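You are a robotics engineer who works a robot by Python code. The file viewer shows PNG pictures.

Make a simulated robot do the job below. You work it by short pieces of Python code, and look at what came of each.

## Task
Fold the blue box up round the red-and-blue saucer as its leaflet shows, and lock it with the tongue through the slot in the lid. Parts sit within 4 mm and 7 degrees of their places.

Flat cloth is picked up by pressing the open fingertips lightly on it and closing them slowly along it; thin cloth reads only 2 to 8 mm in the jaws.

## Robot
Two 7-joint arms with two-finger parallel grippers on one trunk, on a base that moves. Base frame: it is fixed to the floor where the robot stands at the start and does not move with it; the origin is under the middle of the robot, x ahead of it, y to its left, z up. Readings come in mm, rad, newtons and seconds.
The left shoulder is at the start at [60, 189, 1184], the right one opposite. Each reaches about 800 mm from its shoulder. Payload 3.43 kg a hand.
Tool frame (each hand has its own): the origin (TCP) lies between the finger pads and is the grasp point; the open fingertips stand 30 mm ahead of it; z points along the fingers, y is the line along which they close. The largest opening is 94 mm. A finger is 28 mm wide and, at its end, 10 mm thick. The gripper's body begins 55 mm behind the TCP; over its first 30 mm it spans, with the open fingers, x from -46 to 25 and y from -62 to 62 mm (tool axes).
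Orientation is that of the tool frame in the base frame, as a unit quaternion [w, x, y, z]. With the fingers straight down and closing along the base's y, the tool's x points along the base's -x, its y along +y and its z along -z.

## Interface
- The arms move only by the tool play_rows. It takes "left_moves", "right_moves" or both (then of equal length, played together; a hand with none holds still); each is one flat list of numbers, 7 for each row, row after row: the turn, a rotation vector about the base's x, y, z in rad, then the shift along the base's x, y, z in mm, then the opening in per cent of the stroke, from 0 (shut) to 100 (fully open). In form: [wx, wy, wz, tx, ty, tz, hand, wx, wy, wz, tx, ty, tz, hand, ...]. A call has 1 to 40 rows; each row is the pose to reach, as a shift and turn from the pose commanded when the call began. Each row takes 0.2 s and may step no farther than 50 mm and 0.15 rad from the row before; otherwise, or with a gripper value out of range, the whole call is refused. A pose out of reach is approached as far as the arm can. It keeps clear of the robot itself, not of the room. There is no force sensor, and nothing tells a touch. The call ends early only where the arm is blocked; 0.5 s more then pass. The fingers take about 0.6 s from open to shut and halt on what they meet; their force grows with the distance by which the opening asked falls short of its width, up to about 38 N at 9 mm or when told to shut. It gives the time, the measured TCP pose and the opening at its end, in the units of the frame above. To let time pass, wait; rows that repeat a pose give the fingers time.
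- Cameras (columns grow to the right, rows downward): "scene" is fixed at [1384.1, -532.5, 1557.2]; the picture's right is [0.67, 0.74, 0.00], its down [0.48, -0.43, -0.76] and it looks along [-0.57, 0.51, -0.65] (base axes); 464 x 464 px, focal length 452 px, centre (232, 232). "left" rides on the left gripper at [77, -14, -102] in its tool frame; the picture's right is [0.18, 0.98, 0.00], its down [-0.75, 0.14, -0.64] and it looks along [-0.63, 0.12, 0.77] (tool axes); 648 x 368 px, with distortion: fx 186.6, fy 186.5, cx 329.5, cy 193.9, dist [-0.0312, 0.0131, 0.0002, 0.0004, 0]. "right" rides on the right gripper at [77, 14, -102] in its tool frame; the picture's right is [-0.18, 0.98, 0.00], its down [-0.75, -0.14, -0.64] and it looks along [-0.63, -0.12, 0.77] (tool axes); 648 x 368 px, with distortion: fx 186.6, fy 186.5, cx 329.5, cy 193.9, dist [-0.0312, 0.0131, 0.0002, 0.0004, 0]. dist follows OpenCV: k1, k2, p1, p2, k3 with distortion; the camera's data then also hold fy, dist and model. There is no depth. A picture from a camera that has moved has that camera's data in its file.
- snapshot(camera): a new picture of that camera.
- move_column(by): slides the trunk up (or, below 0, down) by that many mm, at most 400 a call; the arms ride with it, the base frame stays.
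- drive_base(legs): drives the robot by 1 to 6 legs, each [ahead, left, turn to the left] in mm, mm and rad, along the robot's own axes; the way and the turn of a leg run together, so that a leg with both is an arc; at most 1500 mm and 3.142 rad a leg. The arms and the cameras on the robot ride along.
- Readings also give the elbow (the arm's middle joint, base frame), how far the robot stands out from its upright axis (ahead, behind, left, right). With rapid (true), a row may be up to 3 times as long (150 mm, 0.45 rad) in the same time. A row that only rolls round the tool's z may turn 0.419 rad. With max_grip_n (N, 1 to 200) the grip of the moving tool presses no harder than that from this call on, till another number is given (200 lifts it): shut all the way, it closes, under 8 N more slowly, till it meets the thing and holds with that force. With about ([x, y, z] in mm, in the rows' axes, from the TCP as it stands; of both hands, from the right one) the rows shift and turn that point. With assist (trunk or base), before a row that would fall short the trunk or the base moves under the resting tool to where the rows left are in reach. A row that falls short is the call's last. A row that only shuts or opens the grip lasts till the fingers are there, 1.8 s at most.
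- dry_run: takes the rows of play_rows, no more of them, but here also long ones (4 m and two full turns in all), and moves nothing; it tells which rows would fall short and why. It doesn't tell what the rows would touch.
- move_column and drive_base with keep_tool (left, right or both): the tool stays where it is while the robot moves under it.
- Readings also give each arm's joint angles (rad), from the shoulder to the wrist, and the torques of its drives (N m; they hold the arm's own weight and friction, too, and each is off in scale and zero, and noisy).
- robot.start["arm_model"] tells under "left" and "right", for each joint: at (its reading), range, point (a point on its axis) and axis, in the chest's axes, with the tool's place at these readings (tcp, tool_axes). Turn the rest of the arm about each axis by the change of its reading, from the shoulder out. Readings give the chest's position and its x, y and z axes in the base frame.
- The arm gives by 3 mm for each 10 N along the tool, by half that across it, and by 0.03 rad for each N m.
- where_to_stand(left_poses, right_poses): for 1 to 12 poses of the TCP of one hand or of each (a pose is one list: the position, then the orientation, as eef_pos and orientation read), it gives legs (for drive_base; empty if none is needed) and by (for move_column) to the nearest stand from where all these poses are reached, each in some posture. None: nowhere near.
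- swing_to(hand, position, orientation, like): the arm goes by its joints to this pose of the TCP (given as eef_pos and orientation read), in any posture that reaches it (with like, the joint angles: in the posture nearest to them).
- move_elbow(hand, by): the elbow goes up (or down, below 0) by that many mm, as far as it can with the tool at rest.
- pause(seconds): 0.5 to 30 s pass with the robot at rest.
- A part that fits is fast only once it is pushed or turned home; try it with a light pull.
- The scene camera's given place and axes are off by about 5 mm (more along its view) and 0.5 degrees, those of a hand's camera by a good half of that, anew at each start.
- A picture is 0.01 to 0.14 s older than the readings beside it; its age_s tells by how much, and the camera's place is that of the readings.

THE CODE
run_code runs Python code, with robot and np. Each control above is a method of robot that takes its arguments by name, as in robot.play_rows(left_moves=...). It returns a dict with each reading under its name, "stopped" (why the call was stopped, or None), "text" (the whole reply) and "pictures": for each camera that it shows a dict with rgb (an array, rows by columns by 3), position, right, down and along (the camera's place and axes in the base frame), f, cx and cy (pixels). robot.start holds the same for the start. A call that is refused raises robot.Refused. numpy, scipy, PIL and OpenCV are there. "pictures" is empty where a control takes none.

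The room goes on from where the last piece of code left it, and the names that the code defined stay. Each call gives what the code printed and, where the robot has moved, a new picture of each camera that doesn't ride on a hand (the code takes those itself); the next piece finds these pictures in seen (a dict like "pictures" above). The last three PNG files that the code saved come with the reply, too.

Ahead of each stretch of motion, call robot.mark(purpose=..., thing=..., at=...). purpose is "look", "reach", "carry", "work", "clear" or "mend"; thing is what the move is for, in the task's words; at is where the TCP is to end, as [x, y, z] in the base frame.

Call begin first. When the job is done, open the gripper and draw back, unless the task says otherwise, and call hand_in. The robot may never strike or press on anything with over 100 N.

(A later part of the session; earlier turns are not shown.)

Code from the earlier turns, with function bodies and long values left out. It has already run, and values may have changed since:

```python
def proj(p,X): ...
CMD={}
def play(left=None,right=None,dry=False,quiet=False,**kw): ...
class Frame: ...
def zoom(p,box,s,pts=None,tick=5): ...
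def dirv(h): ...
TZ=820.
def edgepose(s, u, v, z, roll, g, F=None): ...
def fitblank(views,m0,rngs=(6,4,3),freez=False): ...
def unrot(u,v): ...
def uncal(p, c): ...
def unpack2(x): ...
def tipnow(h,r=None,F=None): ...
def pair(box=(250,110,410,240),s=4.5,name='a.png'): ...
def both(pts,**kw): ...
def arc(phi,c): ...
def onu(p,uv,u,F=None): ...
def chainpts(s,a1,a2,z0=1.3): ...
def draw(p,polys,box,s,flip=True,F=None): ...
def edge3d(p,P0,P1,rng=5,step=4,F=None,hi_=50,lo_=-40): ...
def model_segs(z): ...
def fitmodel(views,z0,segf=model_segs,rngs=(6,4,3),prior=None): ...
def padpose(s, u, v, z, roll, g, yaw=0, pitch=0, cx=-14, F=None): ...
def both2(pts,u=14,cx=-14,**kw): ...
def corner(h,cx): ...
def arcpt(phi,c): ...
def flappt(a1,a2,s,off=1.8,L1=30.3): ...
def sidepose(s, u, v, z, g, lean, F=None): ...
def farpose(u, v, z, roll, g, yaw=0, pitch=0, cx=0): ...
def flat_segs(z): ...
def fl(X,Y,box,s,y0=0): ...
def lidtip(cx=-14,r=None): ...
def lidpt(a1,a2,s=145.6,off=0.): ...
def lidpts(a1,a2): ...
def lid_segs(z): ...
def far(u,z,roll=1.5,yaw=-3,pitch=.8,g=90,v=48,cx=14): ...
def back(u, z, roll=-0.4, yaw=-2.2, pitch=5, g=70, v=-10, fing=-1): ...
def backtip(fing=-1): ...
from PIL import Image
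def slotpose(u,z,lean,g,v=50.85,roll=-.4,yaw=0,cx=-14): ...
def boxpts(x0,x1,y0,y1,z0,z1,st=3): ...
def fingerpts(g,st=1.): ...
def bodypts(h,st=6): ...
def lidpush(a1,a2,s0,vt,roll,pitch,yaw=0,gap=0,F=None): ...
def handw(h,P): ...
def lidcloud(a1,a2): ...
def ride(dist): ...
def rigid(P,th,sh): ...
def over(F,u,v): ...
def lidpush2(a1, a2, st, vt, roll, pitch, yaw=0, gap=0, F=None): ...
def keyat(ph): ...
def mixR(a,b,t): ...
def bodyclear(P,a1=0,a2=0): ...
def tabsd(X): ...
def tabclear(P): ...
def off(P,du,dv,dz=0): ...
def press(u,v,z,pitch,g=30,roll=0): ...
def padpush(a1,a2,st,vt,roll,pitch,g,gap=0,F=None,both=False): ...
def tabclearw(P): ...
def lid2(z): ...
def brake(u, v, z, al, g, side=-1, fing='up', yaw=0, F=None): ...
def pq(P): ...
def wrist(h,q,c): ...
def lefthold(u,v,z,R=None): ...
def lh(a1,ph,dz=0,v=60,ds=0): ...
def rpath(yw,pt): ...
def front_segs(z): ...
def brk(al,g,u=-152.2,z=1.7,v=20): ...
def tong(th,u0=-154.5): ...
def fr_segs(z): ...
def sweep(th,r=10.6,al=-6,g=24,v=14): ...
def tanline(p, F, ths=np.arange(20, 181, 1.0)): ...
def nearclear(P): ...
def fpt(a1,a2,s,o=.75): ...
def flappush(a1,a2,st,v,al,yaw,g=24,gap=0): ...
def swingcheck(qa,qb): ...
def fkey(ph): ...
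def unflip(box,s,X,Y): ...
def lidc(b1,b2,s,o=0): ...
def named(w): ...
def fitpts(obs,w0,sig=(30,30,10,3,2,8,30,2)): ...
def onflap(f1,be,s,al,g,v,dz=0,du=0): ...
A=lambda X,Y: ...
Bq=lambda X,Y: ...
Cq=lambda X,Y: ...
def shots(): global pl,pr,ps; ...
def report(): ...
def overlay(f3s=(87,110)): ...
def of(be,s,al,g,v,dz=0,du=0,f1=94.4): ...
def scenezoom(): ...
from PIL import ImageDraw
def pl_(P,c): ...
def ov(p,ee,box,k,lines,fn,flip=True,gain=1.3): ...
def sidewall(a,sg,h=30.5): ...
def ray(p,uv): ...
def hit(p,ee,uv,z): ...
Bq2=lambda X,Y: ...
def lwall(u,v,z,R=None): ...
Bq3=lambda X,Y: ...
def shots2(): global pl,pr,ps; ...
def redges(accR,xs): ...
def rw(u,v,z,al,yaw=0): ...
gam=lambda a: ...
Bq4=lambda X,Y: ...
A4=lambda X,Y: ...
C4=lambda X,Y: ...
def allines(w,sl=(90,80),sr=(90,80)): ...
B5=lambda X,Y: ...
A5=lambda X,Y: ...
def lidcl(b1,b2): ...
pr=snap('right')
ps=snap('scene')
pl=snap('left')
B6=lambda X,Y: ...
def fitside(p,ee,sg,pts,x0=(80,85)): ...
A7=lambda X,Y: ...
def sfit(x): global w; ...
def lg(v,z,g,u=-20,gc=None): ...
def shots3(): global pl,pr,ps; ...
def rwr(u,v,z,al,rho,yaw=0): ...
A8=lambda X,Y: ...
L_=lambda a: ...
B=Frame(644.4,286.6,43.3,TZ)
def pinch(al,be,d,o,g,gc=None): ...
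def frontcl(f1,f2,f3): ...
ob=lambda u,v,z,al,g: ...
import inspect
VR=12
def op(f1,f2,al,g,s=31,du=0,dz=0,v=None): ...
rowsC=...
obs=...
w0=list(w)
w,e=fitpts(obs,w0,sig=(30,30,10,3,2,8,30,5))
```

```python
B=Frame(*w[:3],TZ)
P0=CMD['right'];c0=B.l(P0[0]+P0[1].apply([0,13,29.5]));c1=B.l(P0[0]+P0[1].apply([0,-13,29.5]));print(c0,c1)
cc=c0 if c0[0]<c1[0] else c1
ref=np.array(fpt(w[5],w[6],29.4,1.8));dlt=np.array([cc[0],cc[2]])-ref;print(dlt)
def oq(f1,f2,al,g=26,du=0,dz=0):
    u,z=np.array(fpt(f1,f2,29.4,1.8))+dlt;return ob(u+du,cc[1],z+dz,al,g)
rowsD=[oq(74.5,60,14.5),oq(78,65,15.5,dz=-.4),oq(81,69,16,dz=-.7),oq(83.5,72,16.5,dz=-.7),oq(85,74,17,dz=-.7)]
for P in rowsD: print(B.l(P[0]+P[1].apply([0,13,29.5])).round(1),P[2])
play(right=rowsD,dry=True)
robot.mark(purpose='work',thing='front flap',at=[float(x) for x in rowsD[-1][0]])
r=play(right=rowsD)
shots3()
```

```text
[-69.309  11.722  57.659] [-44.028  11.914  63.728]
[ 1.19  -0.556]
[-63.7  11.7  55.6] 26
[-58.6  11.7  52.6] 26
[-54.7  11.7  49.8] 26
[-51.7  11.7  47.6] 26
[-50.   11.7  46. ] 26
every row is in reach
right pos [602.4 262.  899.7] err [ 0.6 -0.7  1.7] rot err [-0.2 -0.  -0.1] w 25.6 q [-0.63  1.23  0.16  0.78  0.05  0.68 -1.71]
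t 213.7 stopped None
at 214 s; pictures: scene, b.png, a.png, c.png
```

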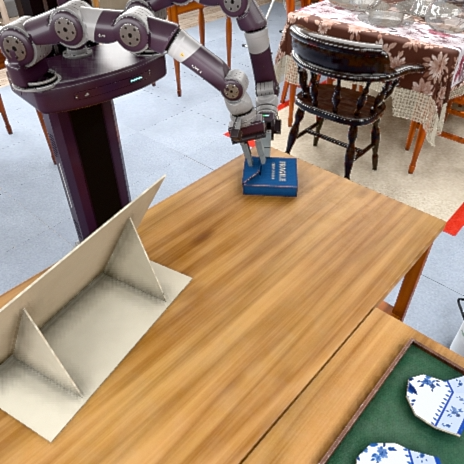

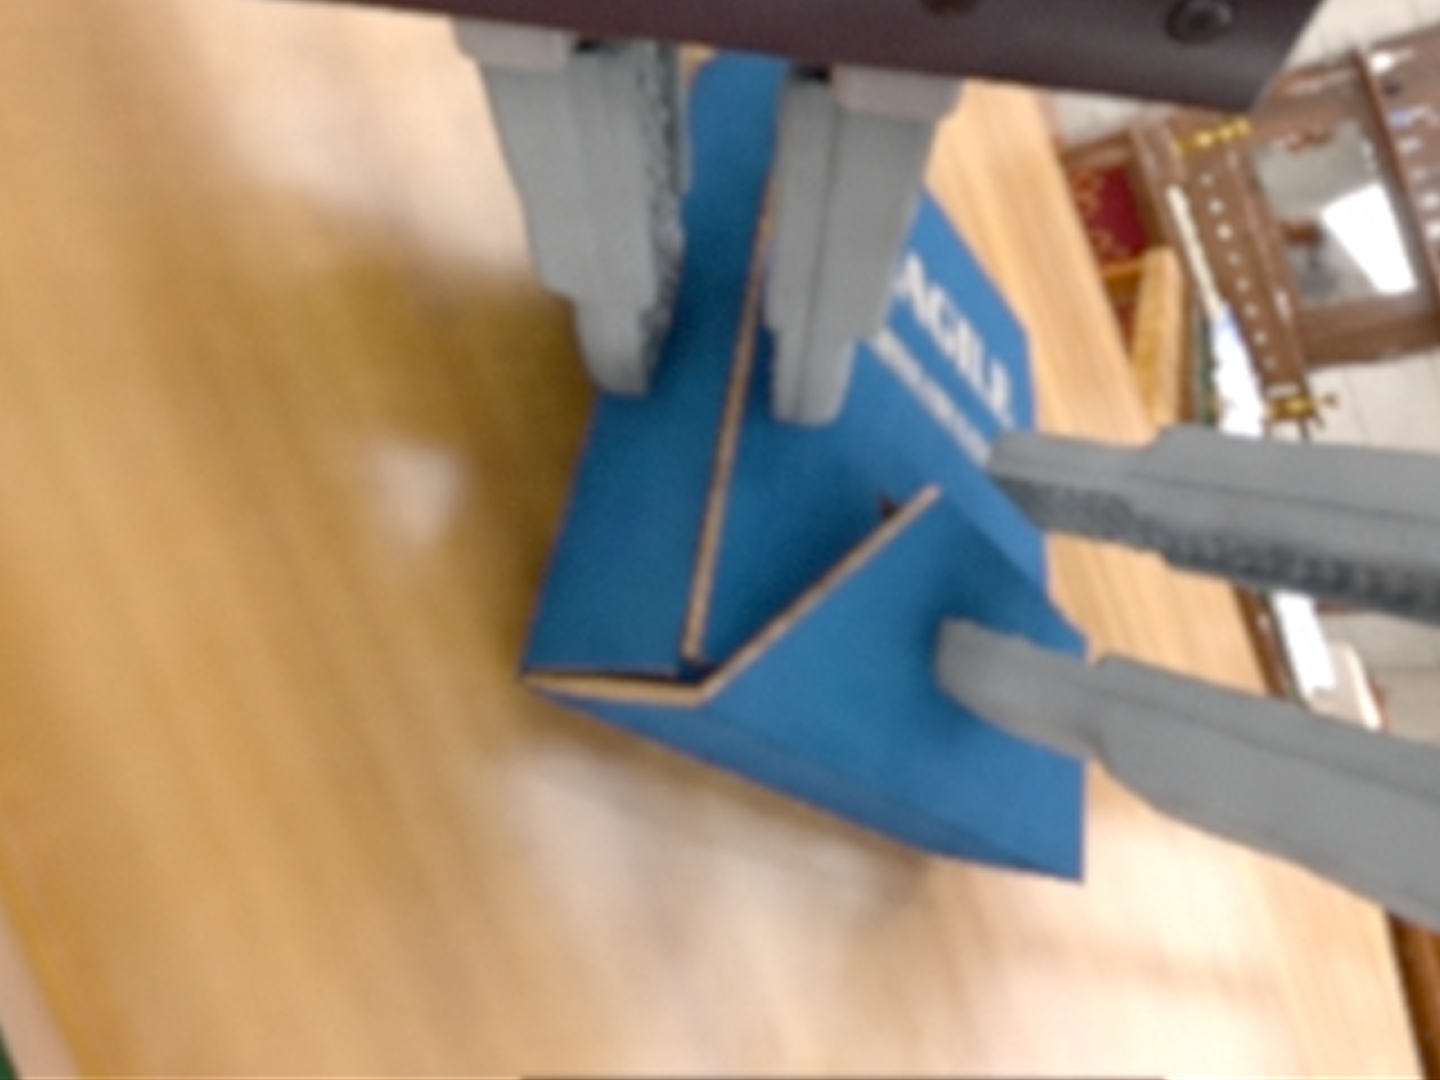

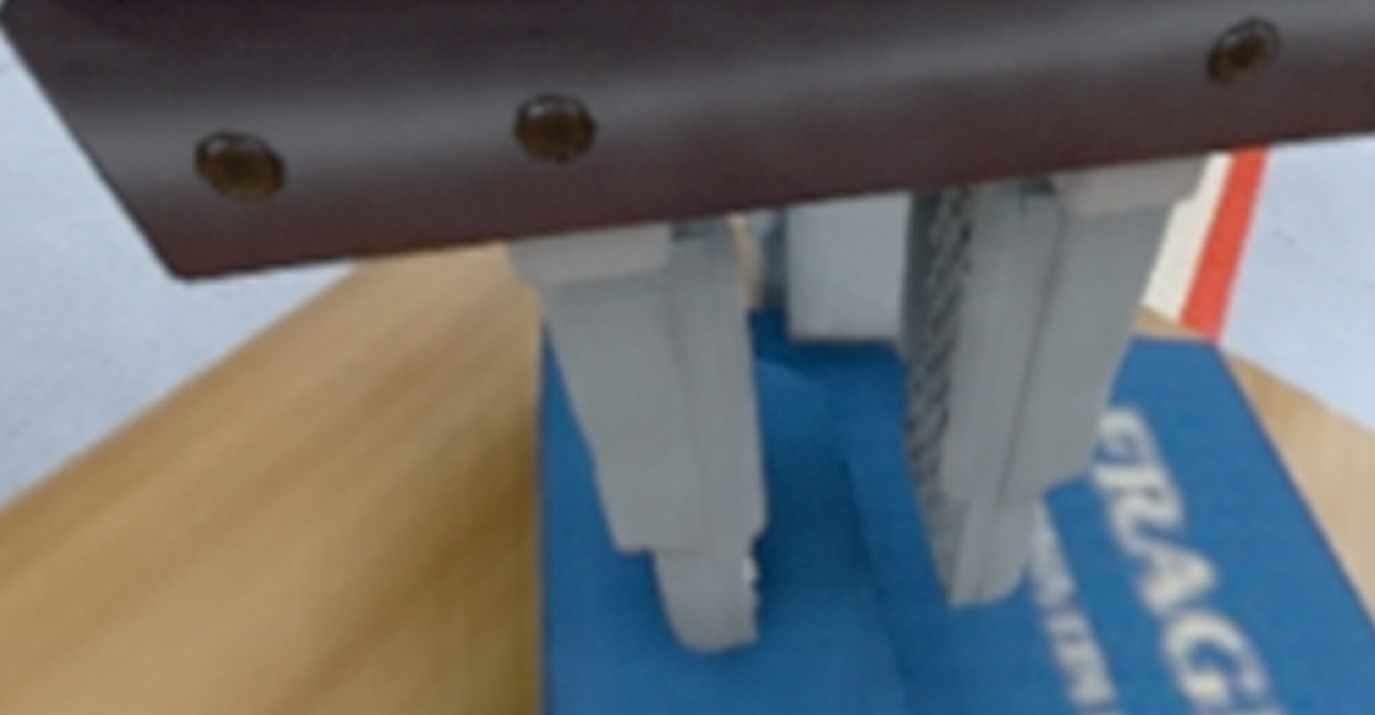

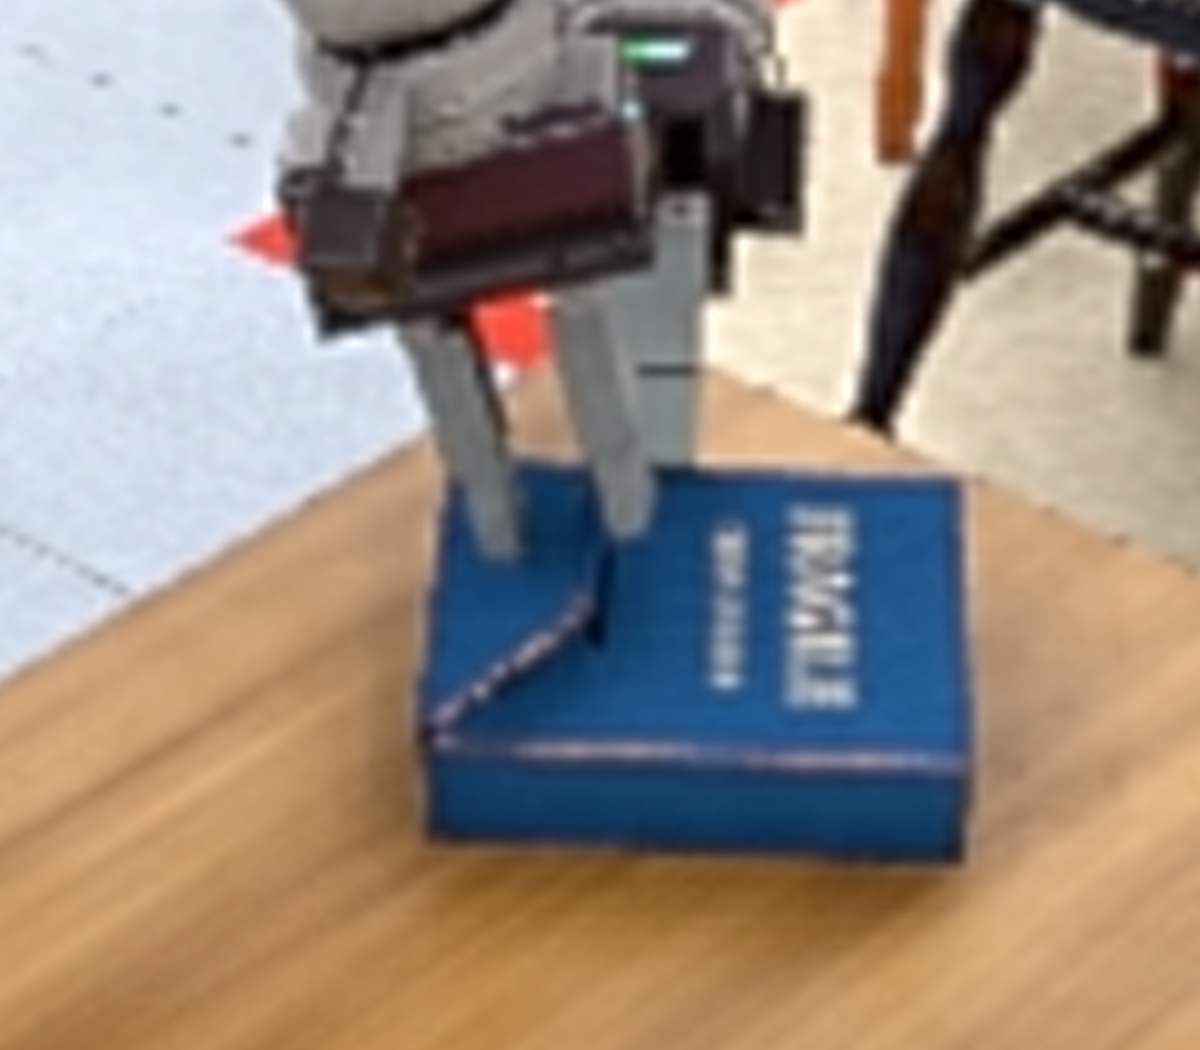

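```python
obs=[(pr,dict(lfl=A4(1220,340))),
 (pl,dict(bfl=B6(522,680),frl=B6(700,697),fcl=B6(938,487),fcr=B6(1088,640),frr=B6(1083,880),lnl=B6(690,655),sfl=B6(884,494))),
 (ps,dict(fcr=C4(590,603),frr=C4(425,732),lfr=C4(969,767),lfl=C4(961,480),bbr=C4(962,860),bfr=C4(425,838)))]
w0=list(w);w0[5:8]=[87,70,87]
w,e=fitpts(obs,w0,sig=(30,30,10,3,2,8,30,5));report()
def slotl(w):
    D=named(w);return [([D[k] for k in ('sfl','sfr','snr','snl','sfl')],'red')]
def ov2(p,ee,box,k,lines,fn,flip=True,g=True):
    im=Image.fromarray(zoom(dict(p,rgb=gam(p['rgb']) if g else p['rgb']),box,k,None,0));d=ImageDraw.Draw(im);q=dict(p,position=p['position']+ee);F=Frame(*w[:3],TZ)
    for P,c in lines:
        P=np.array(P,float);PP=np.vstack([np.linspace(P[i],P[i+1],10) for i in range(len(P)-1)])
        d.line([tuple(x) for x in (proj(q,F.w(PP))-box[:2])*k],fill=c,width=1)
    im=np.array(im);Image.fromarray(im[::-1,::-1] if flip else im).save(fn)
ov2(pr,e[0],(250,50,410,220),7,allines(w)[:2]+slotl(w),'a.png')
ov2(pr,e[0],(250,50,410,220),7,[],'c.png')
ov2(pl,e[1],(230,30,400,170),8,allines(w)[:2]+slotl(w),'b.png')
```

```text
[643.8 285.3  42.7  92.3  88.2  87.6  70.6  87. ] [-0.9 -0.1 -0.3  1.4  1.5  0.4 -0.2 -1.4 -0.6]
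[ 0.5  0.1  0.6  0.  -1.1  0.7 -0.4 -0.5  0.2  0.4  0.3 -0.4 -0.4 -0.3
  1.1  0.9 -1.5  2.3 -0.7 -0.   0.5 -0.7  0.1 -0.4  0.6  0.8 -0.5  0.1]
beta 21.7 {'sfl': array([-26.9,  27. ,  33. ]), 'snl': array([-32.9,  27. ,  32.9]), 'ttl': array([-28.4,  20. ,  38.1]), 'trl': array([-34.7,  25.5,  51.8]), 'frl': array([-76.4,  74.7,  35.2])}
pad tips [[-50.6  11.4  47.5]
 [-26.1  11.5  54.9]]
at 214 s; pictures: a.png, c.png, b.png
```

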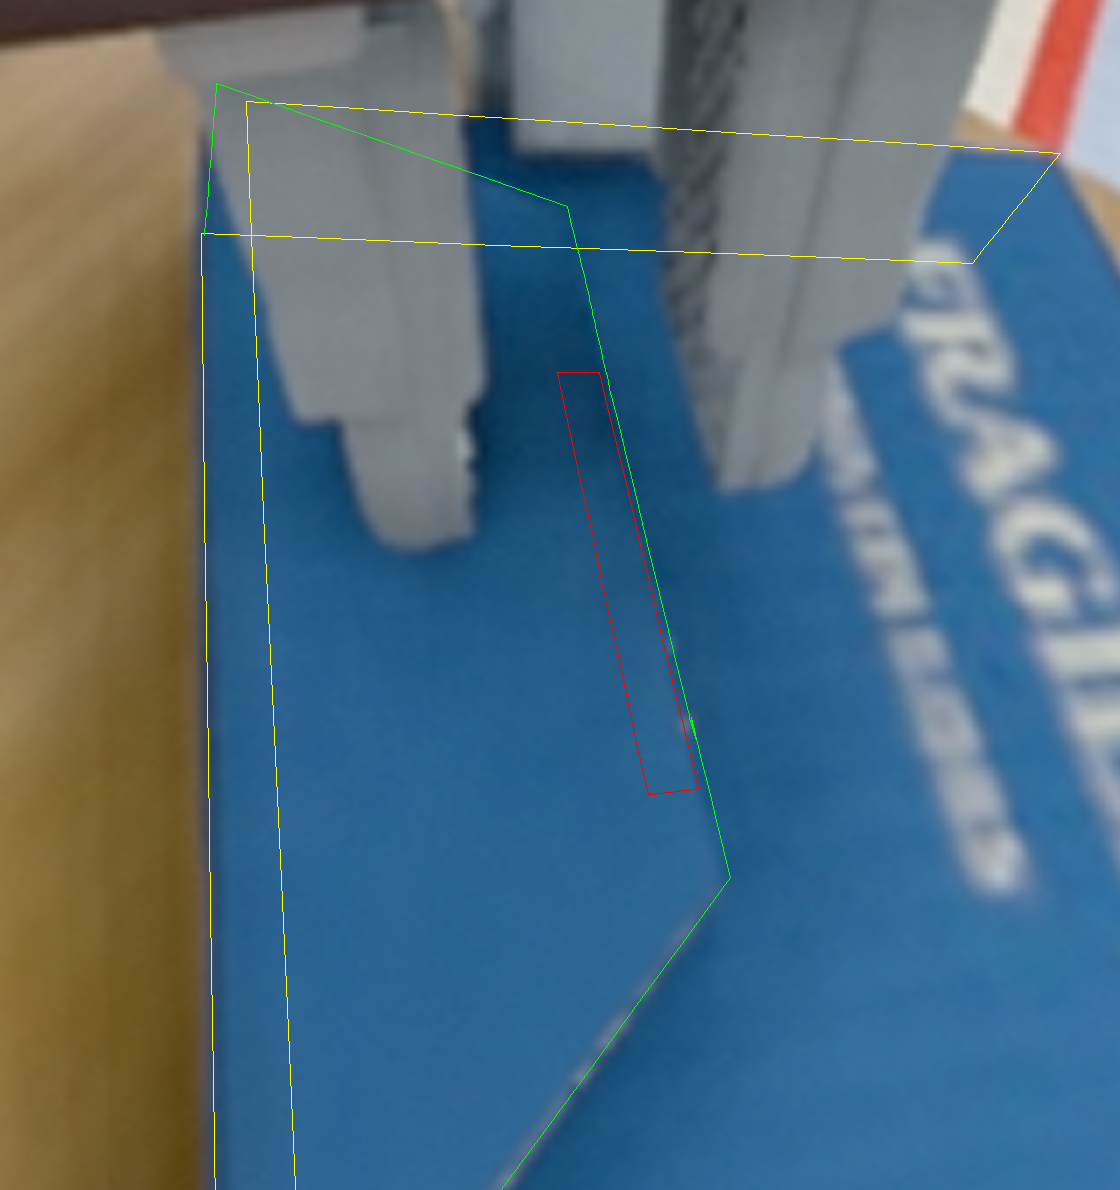

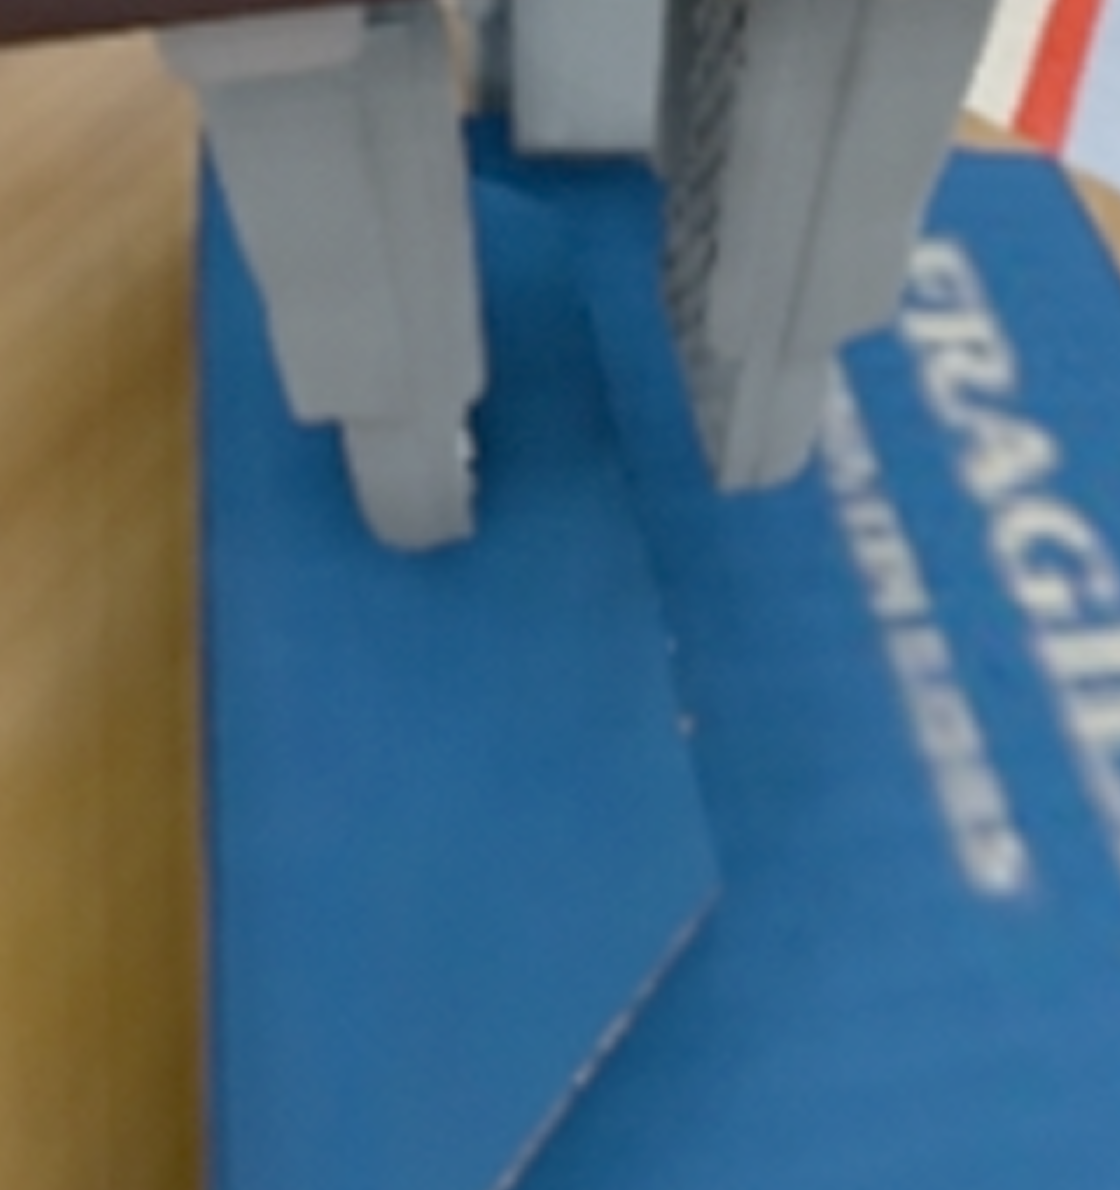

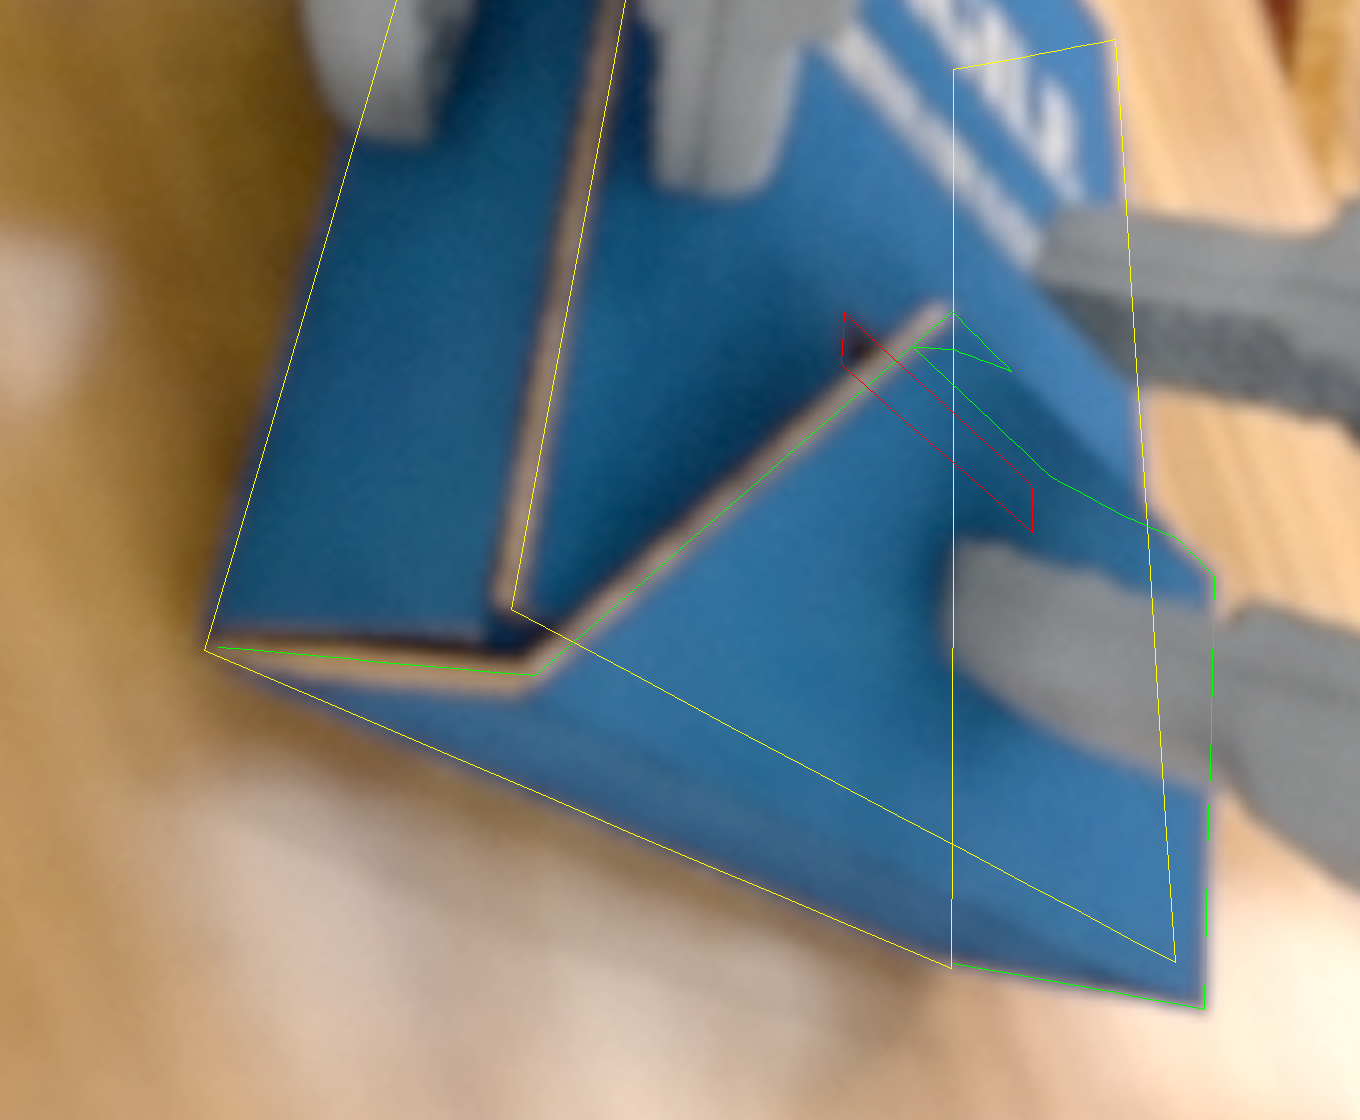

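```python
P0=CMD['right']
rowsE=[off(P0,-.3,0,-2),off(P0,-.4,0,-3.8),off(P0,-.3,0,-5.2)]
robot.mark(purpose='work',thing='tongue',at=[float(x) for x in rowsE[-1][0]])
r=play(right=rowsE)
shots3()
ov2(pr,e[0],(250,50,410,220),7,[],'a.png')
```

```text
right pos [600.8 261.5 894.4] err [-0.8 -1.   1.6] rot err [-0.   0.  -0.1] w 25.6 q [-0.63  1.24  0.16  0.78  0.05  0.67 -1.71]
t 214.6 stopped None
at 215 s; pictures: scene, b.png, c.png, a.png
```

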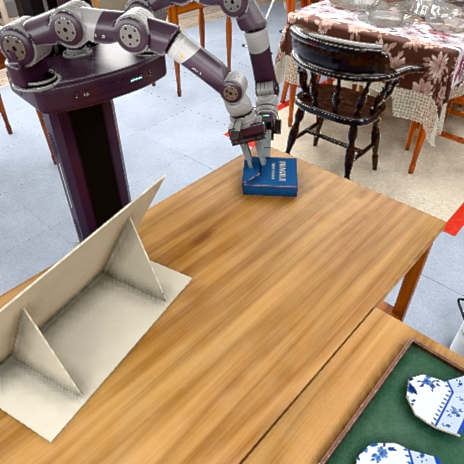

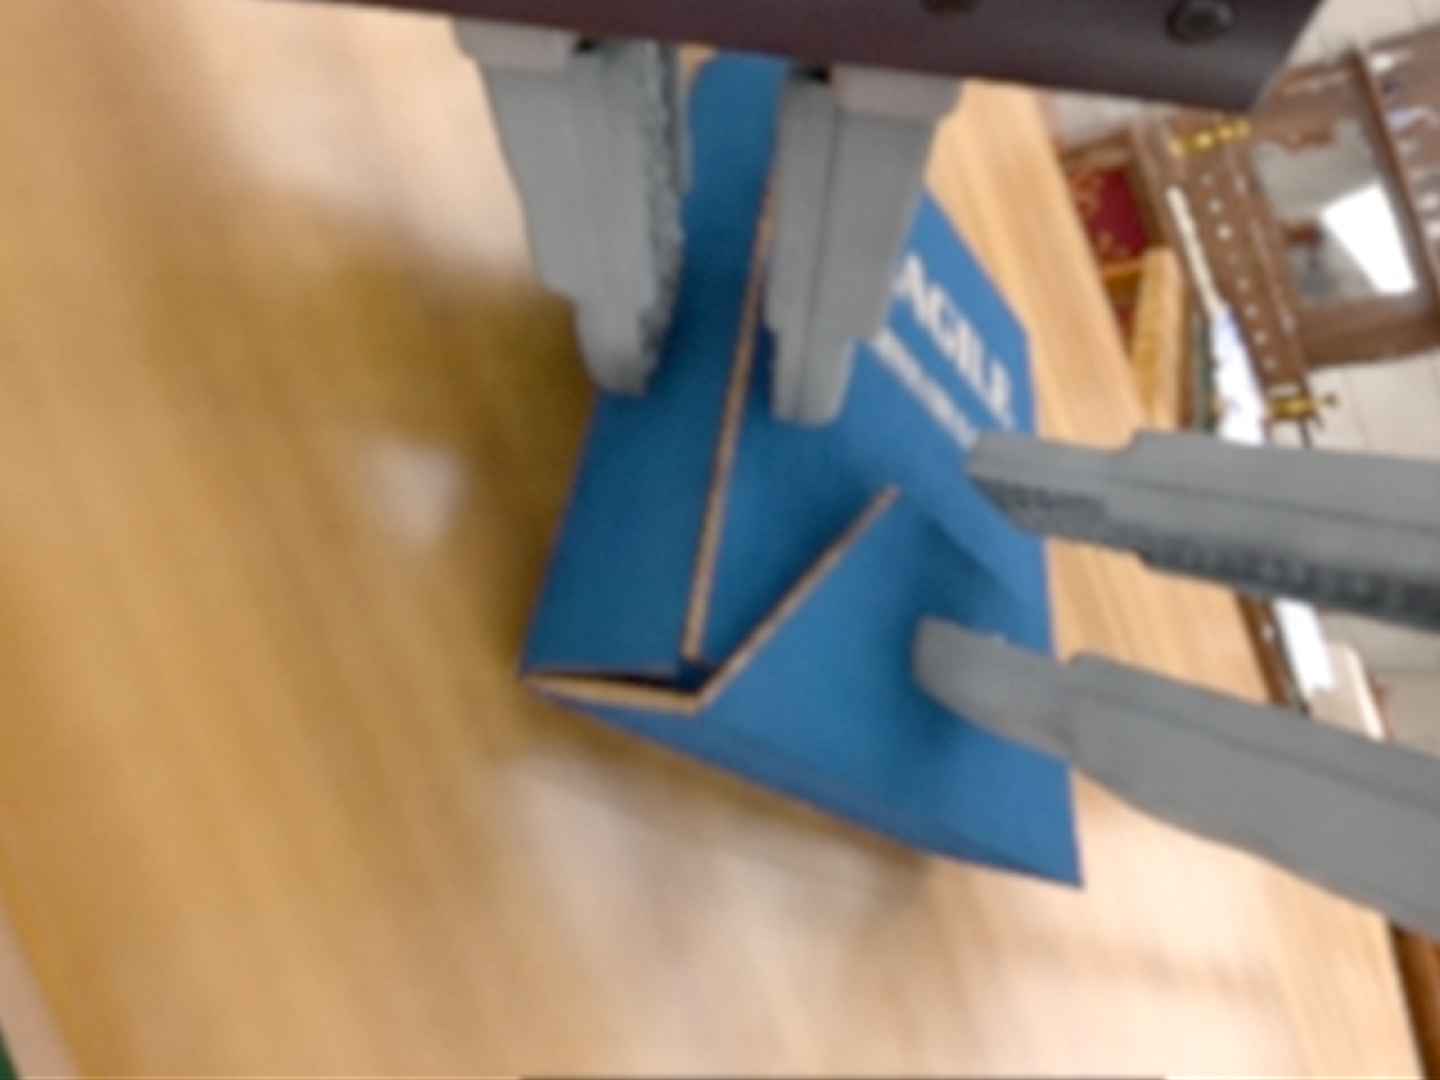

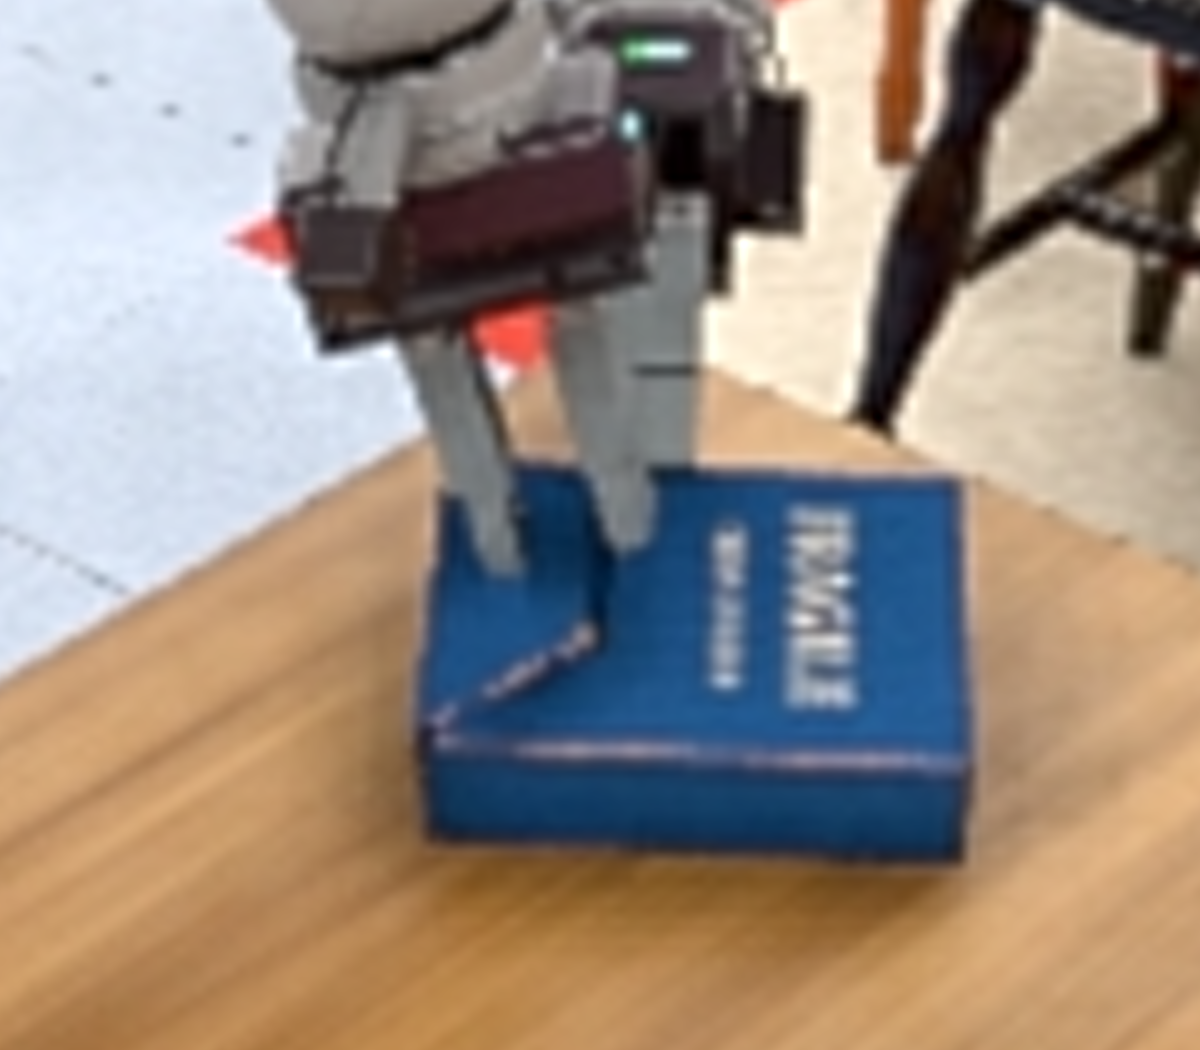

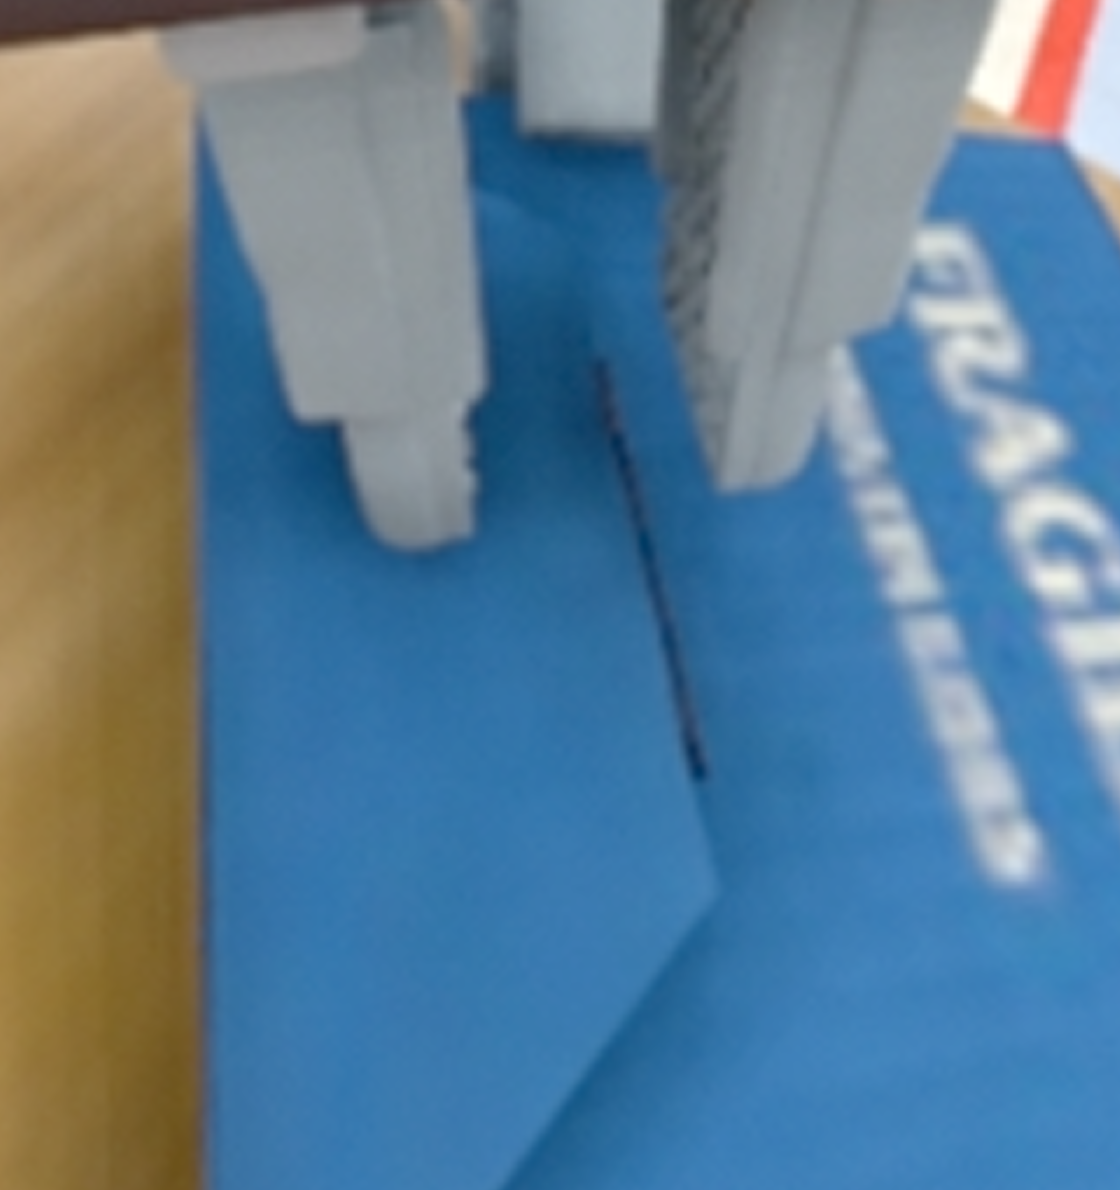

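```python
A7=lambda X,Y:unflip((250,50,410,220),7,X,Y)
obs=[(pr,dict(lfl=A7(1062,141),fcr=A7(720,890),sfr=A7(709,778),sfl=A7(608,360))),
 (pl,dict(bfl=B6(522,680),frl=B6(697,706),fcl=B6(896,486),frr=B6(1083,886),lnl=B6(690,657))),
 (ps,dict(fcr=C4(590,630),frr=C4(423,732),lfr=C4(969,767),lfl=C4(961,480),bbr=C4(962,860),bfr=C4(425,838)))]
w0=list(w);w0[5:8]=[85,82,87]
w,e=fitpts(obs,w0,sig=(30,30,10,3,2,8,30,5));report()
ov2(pr,e[0],(250,50,410,220),7,allines(w)[:2]+slotl(w),'a.png')
ov2(pl,e[1],(230,30,400,170),8,allines(w)[:2]+slotl(w),'b.png')
```

```text
[643.1 285.8  43.   92.4  88.   85.4  83.4  87. ] [-0.4  0.1  0.3  0.9  1.1  0.3 -0.5 -1.3 -0.3]
[-0.3  0.2 -0.2  0.1  0.  -0.   0.5  0.   1.   0.1 -0.9  0.1 -0.2 -0.2
  0.4  0.2 -0.1  0.1 -1.1  1.9 -1.   0.   0.6 -0.9 -0.2 -0.6  0.7  0.6
 -0.4  0.1]
beta 11.3 {'sfl': array([-27.,  27.,  33.]), 'snl': array([-33.,  27.,  33.]), 'ttl': array([-30. ,  20. ,  29.2]), 'trl': array([-33.8,  25.5,  43.9]), 'frl': array([-77.8,  74.7,  35.1])}
pad tips [[-51.4  11.4  42.8]
 [-26.9  11.3  50.3]]
at 215 s; pictures: a.png, b.png
```

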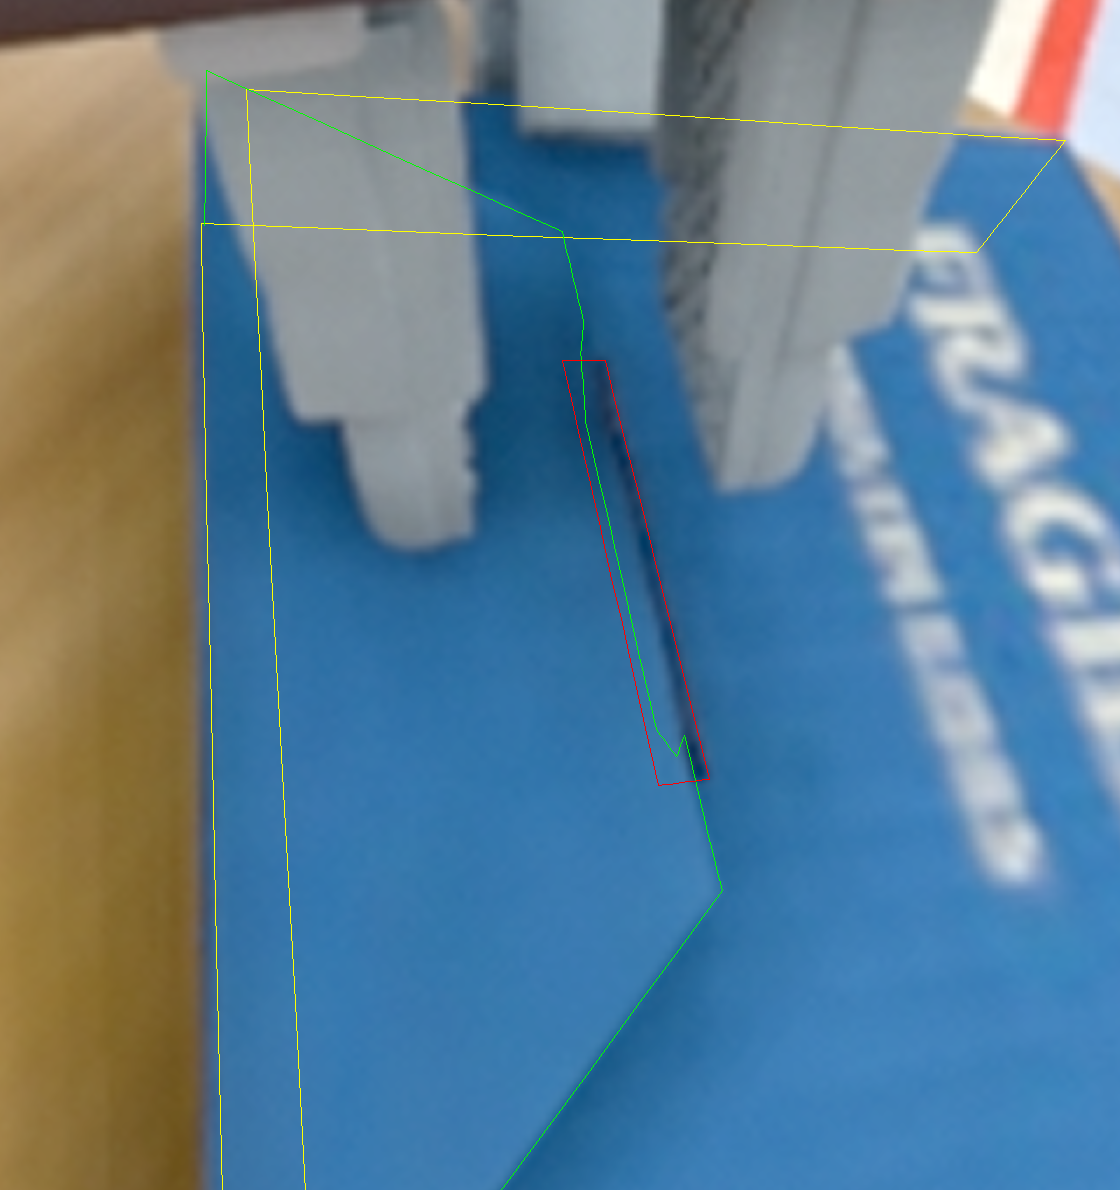

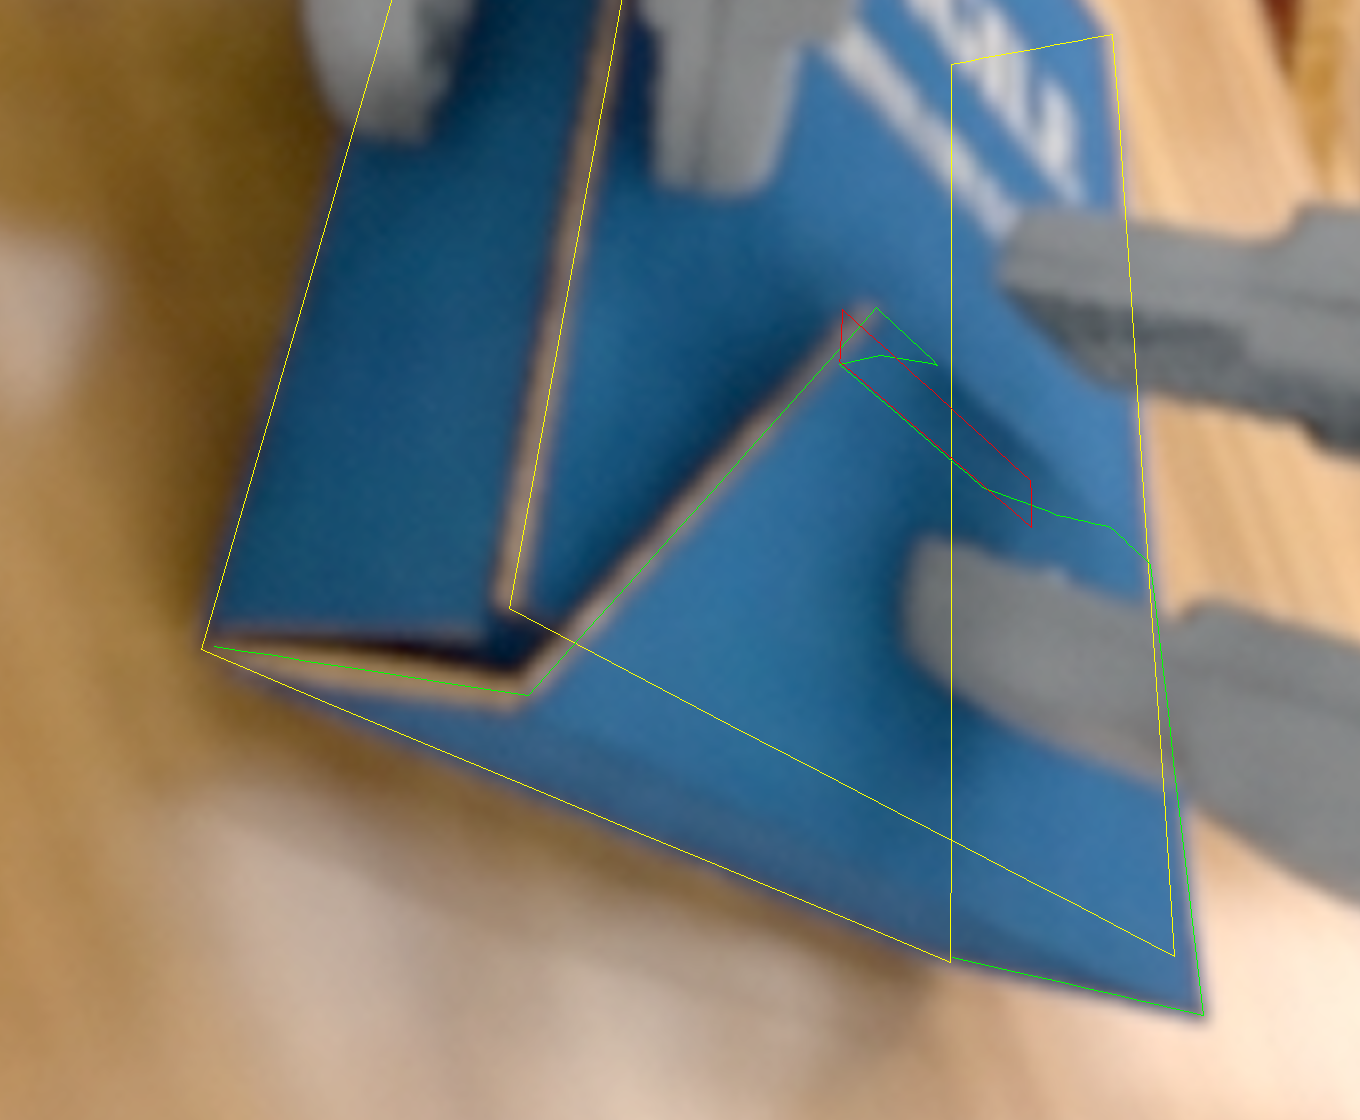

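```python
B=Frame(*w[:3],TZ)
P0=CMD['right']
rowsF=[off(P0,1.3,0,-1.6),off(P0,2.4,0,-3.3),off(P0,3.0,0,-5.0),off(P0,3.0,0,-6.8)]
robot.mark(purpose='work',thing='tongue',at=[float(x) for x in rowsF[-1][0]])
r=play(right=rowsF)
shots3()
ov2(pr,e[0],(250,50,410,220),7,[],'a.png')
```

```text
right pos [602.8 263.9 891.2] err [-1.  -0.7  5.2] rot err [ 0.1  0.3 -0. ] w 25.7 q [-0.63  1.27  0.14  0.74  0.05  0.69 -1.71]
t 215.6 stopped None
at 216 s; pictures: scene, b.png, c.png, a.png
```

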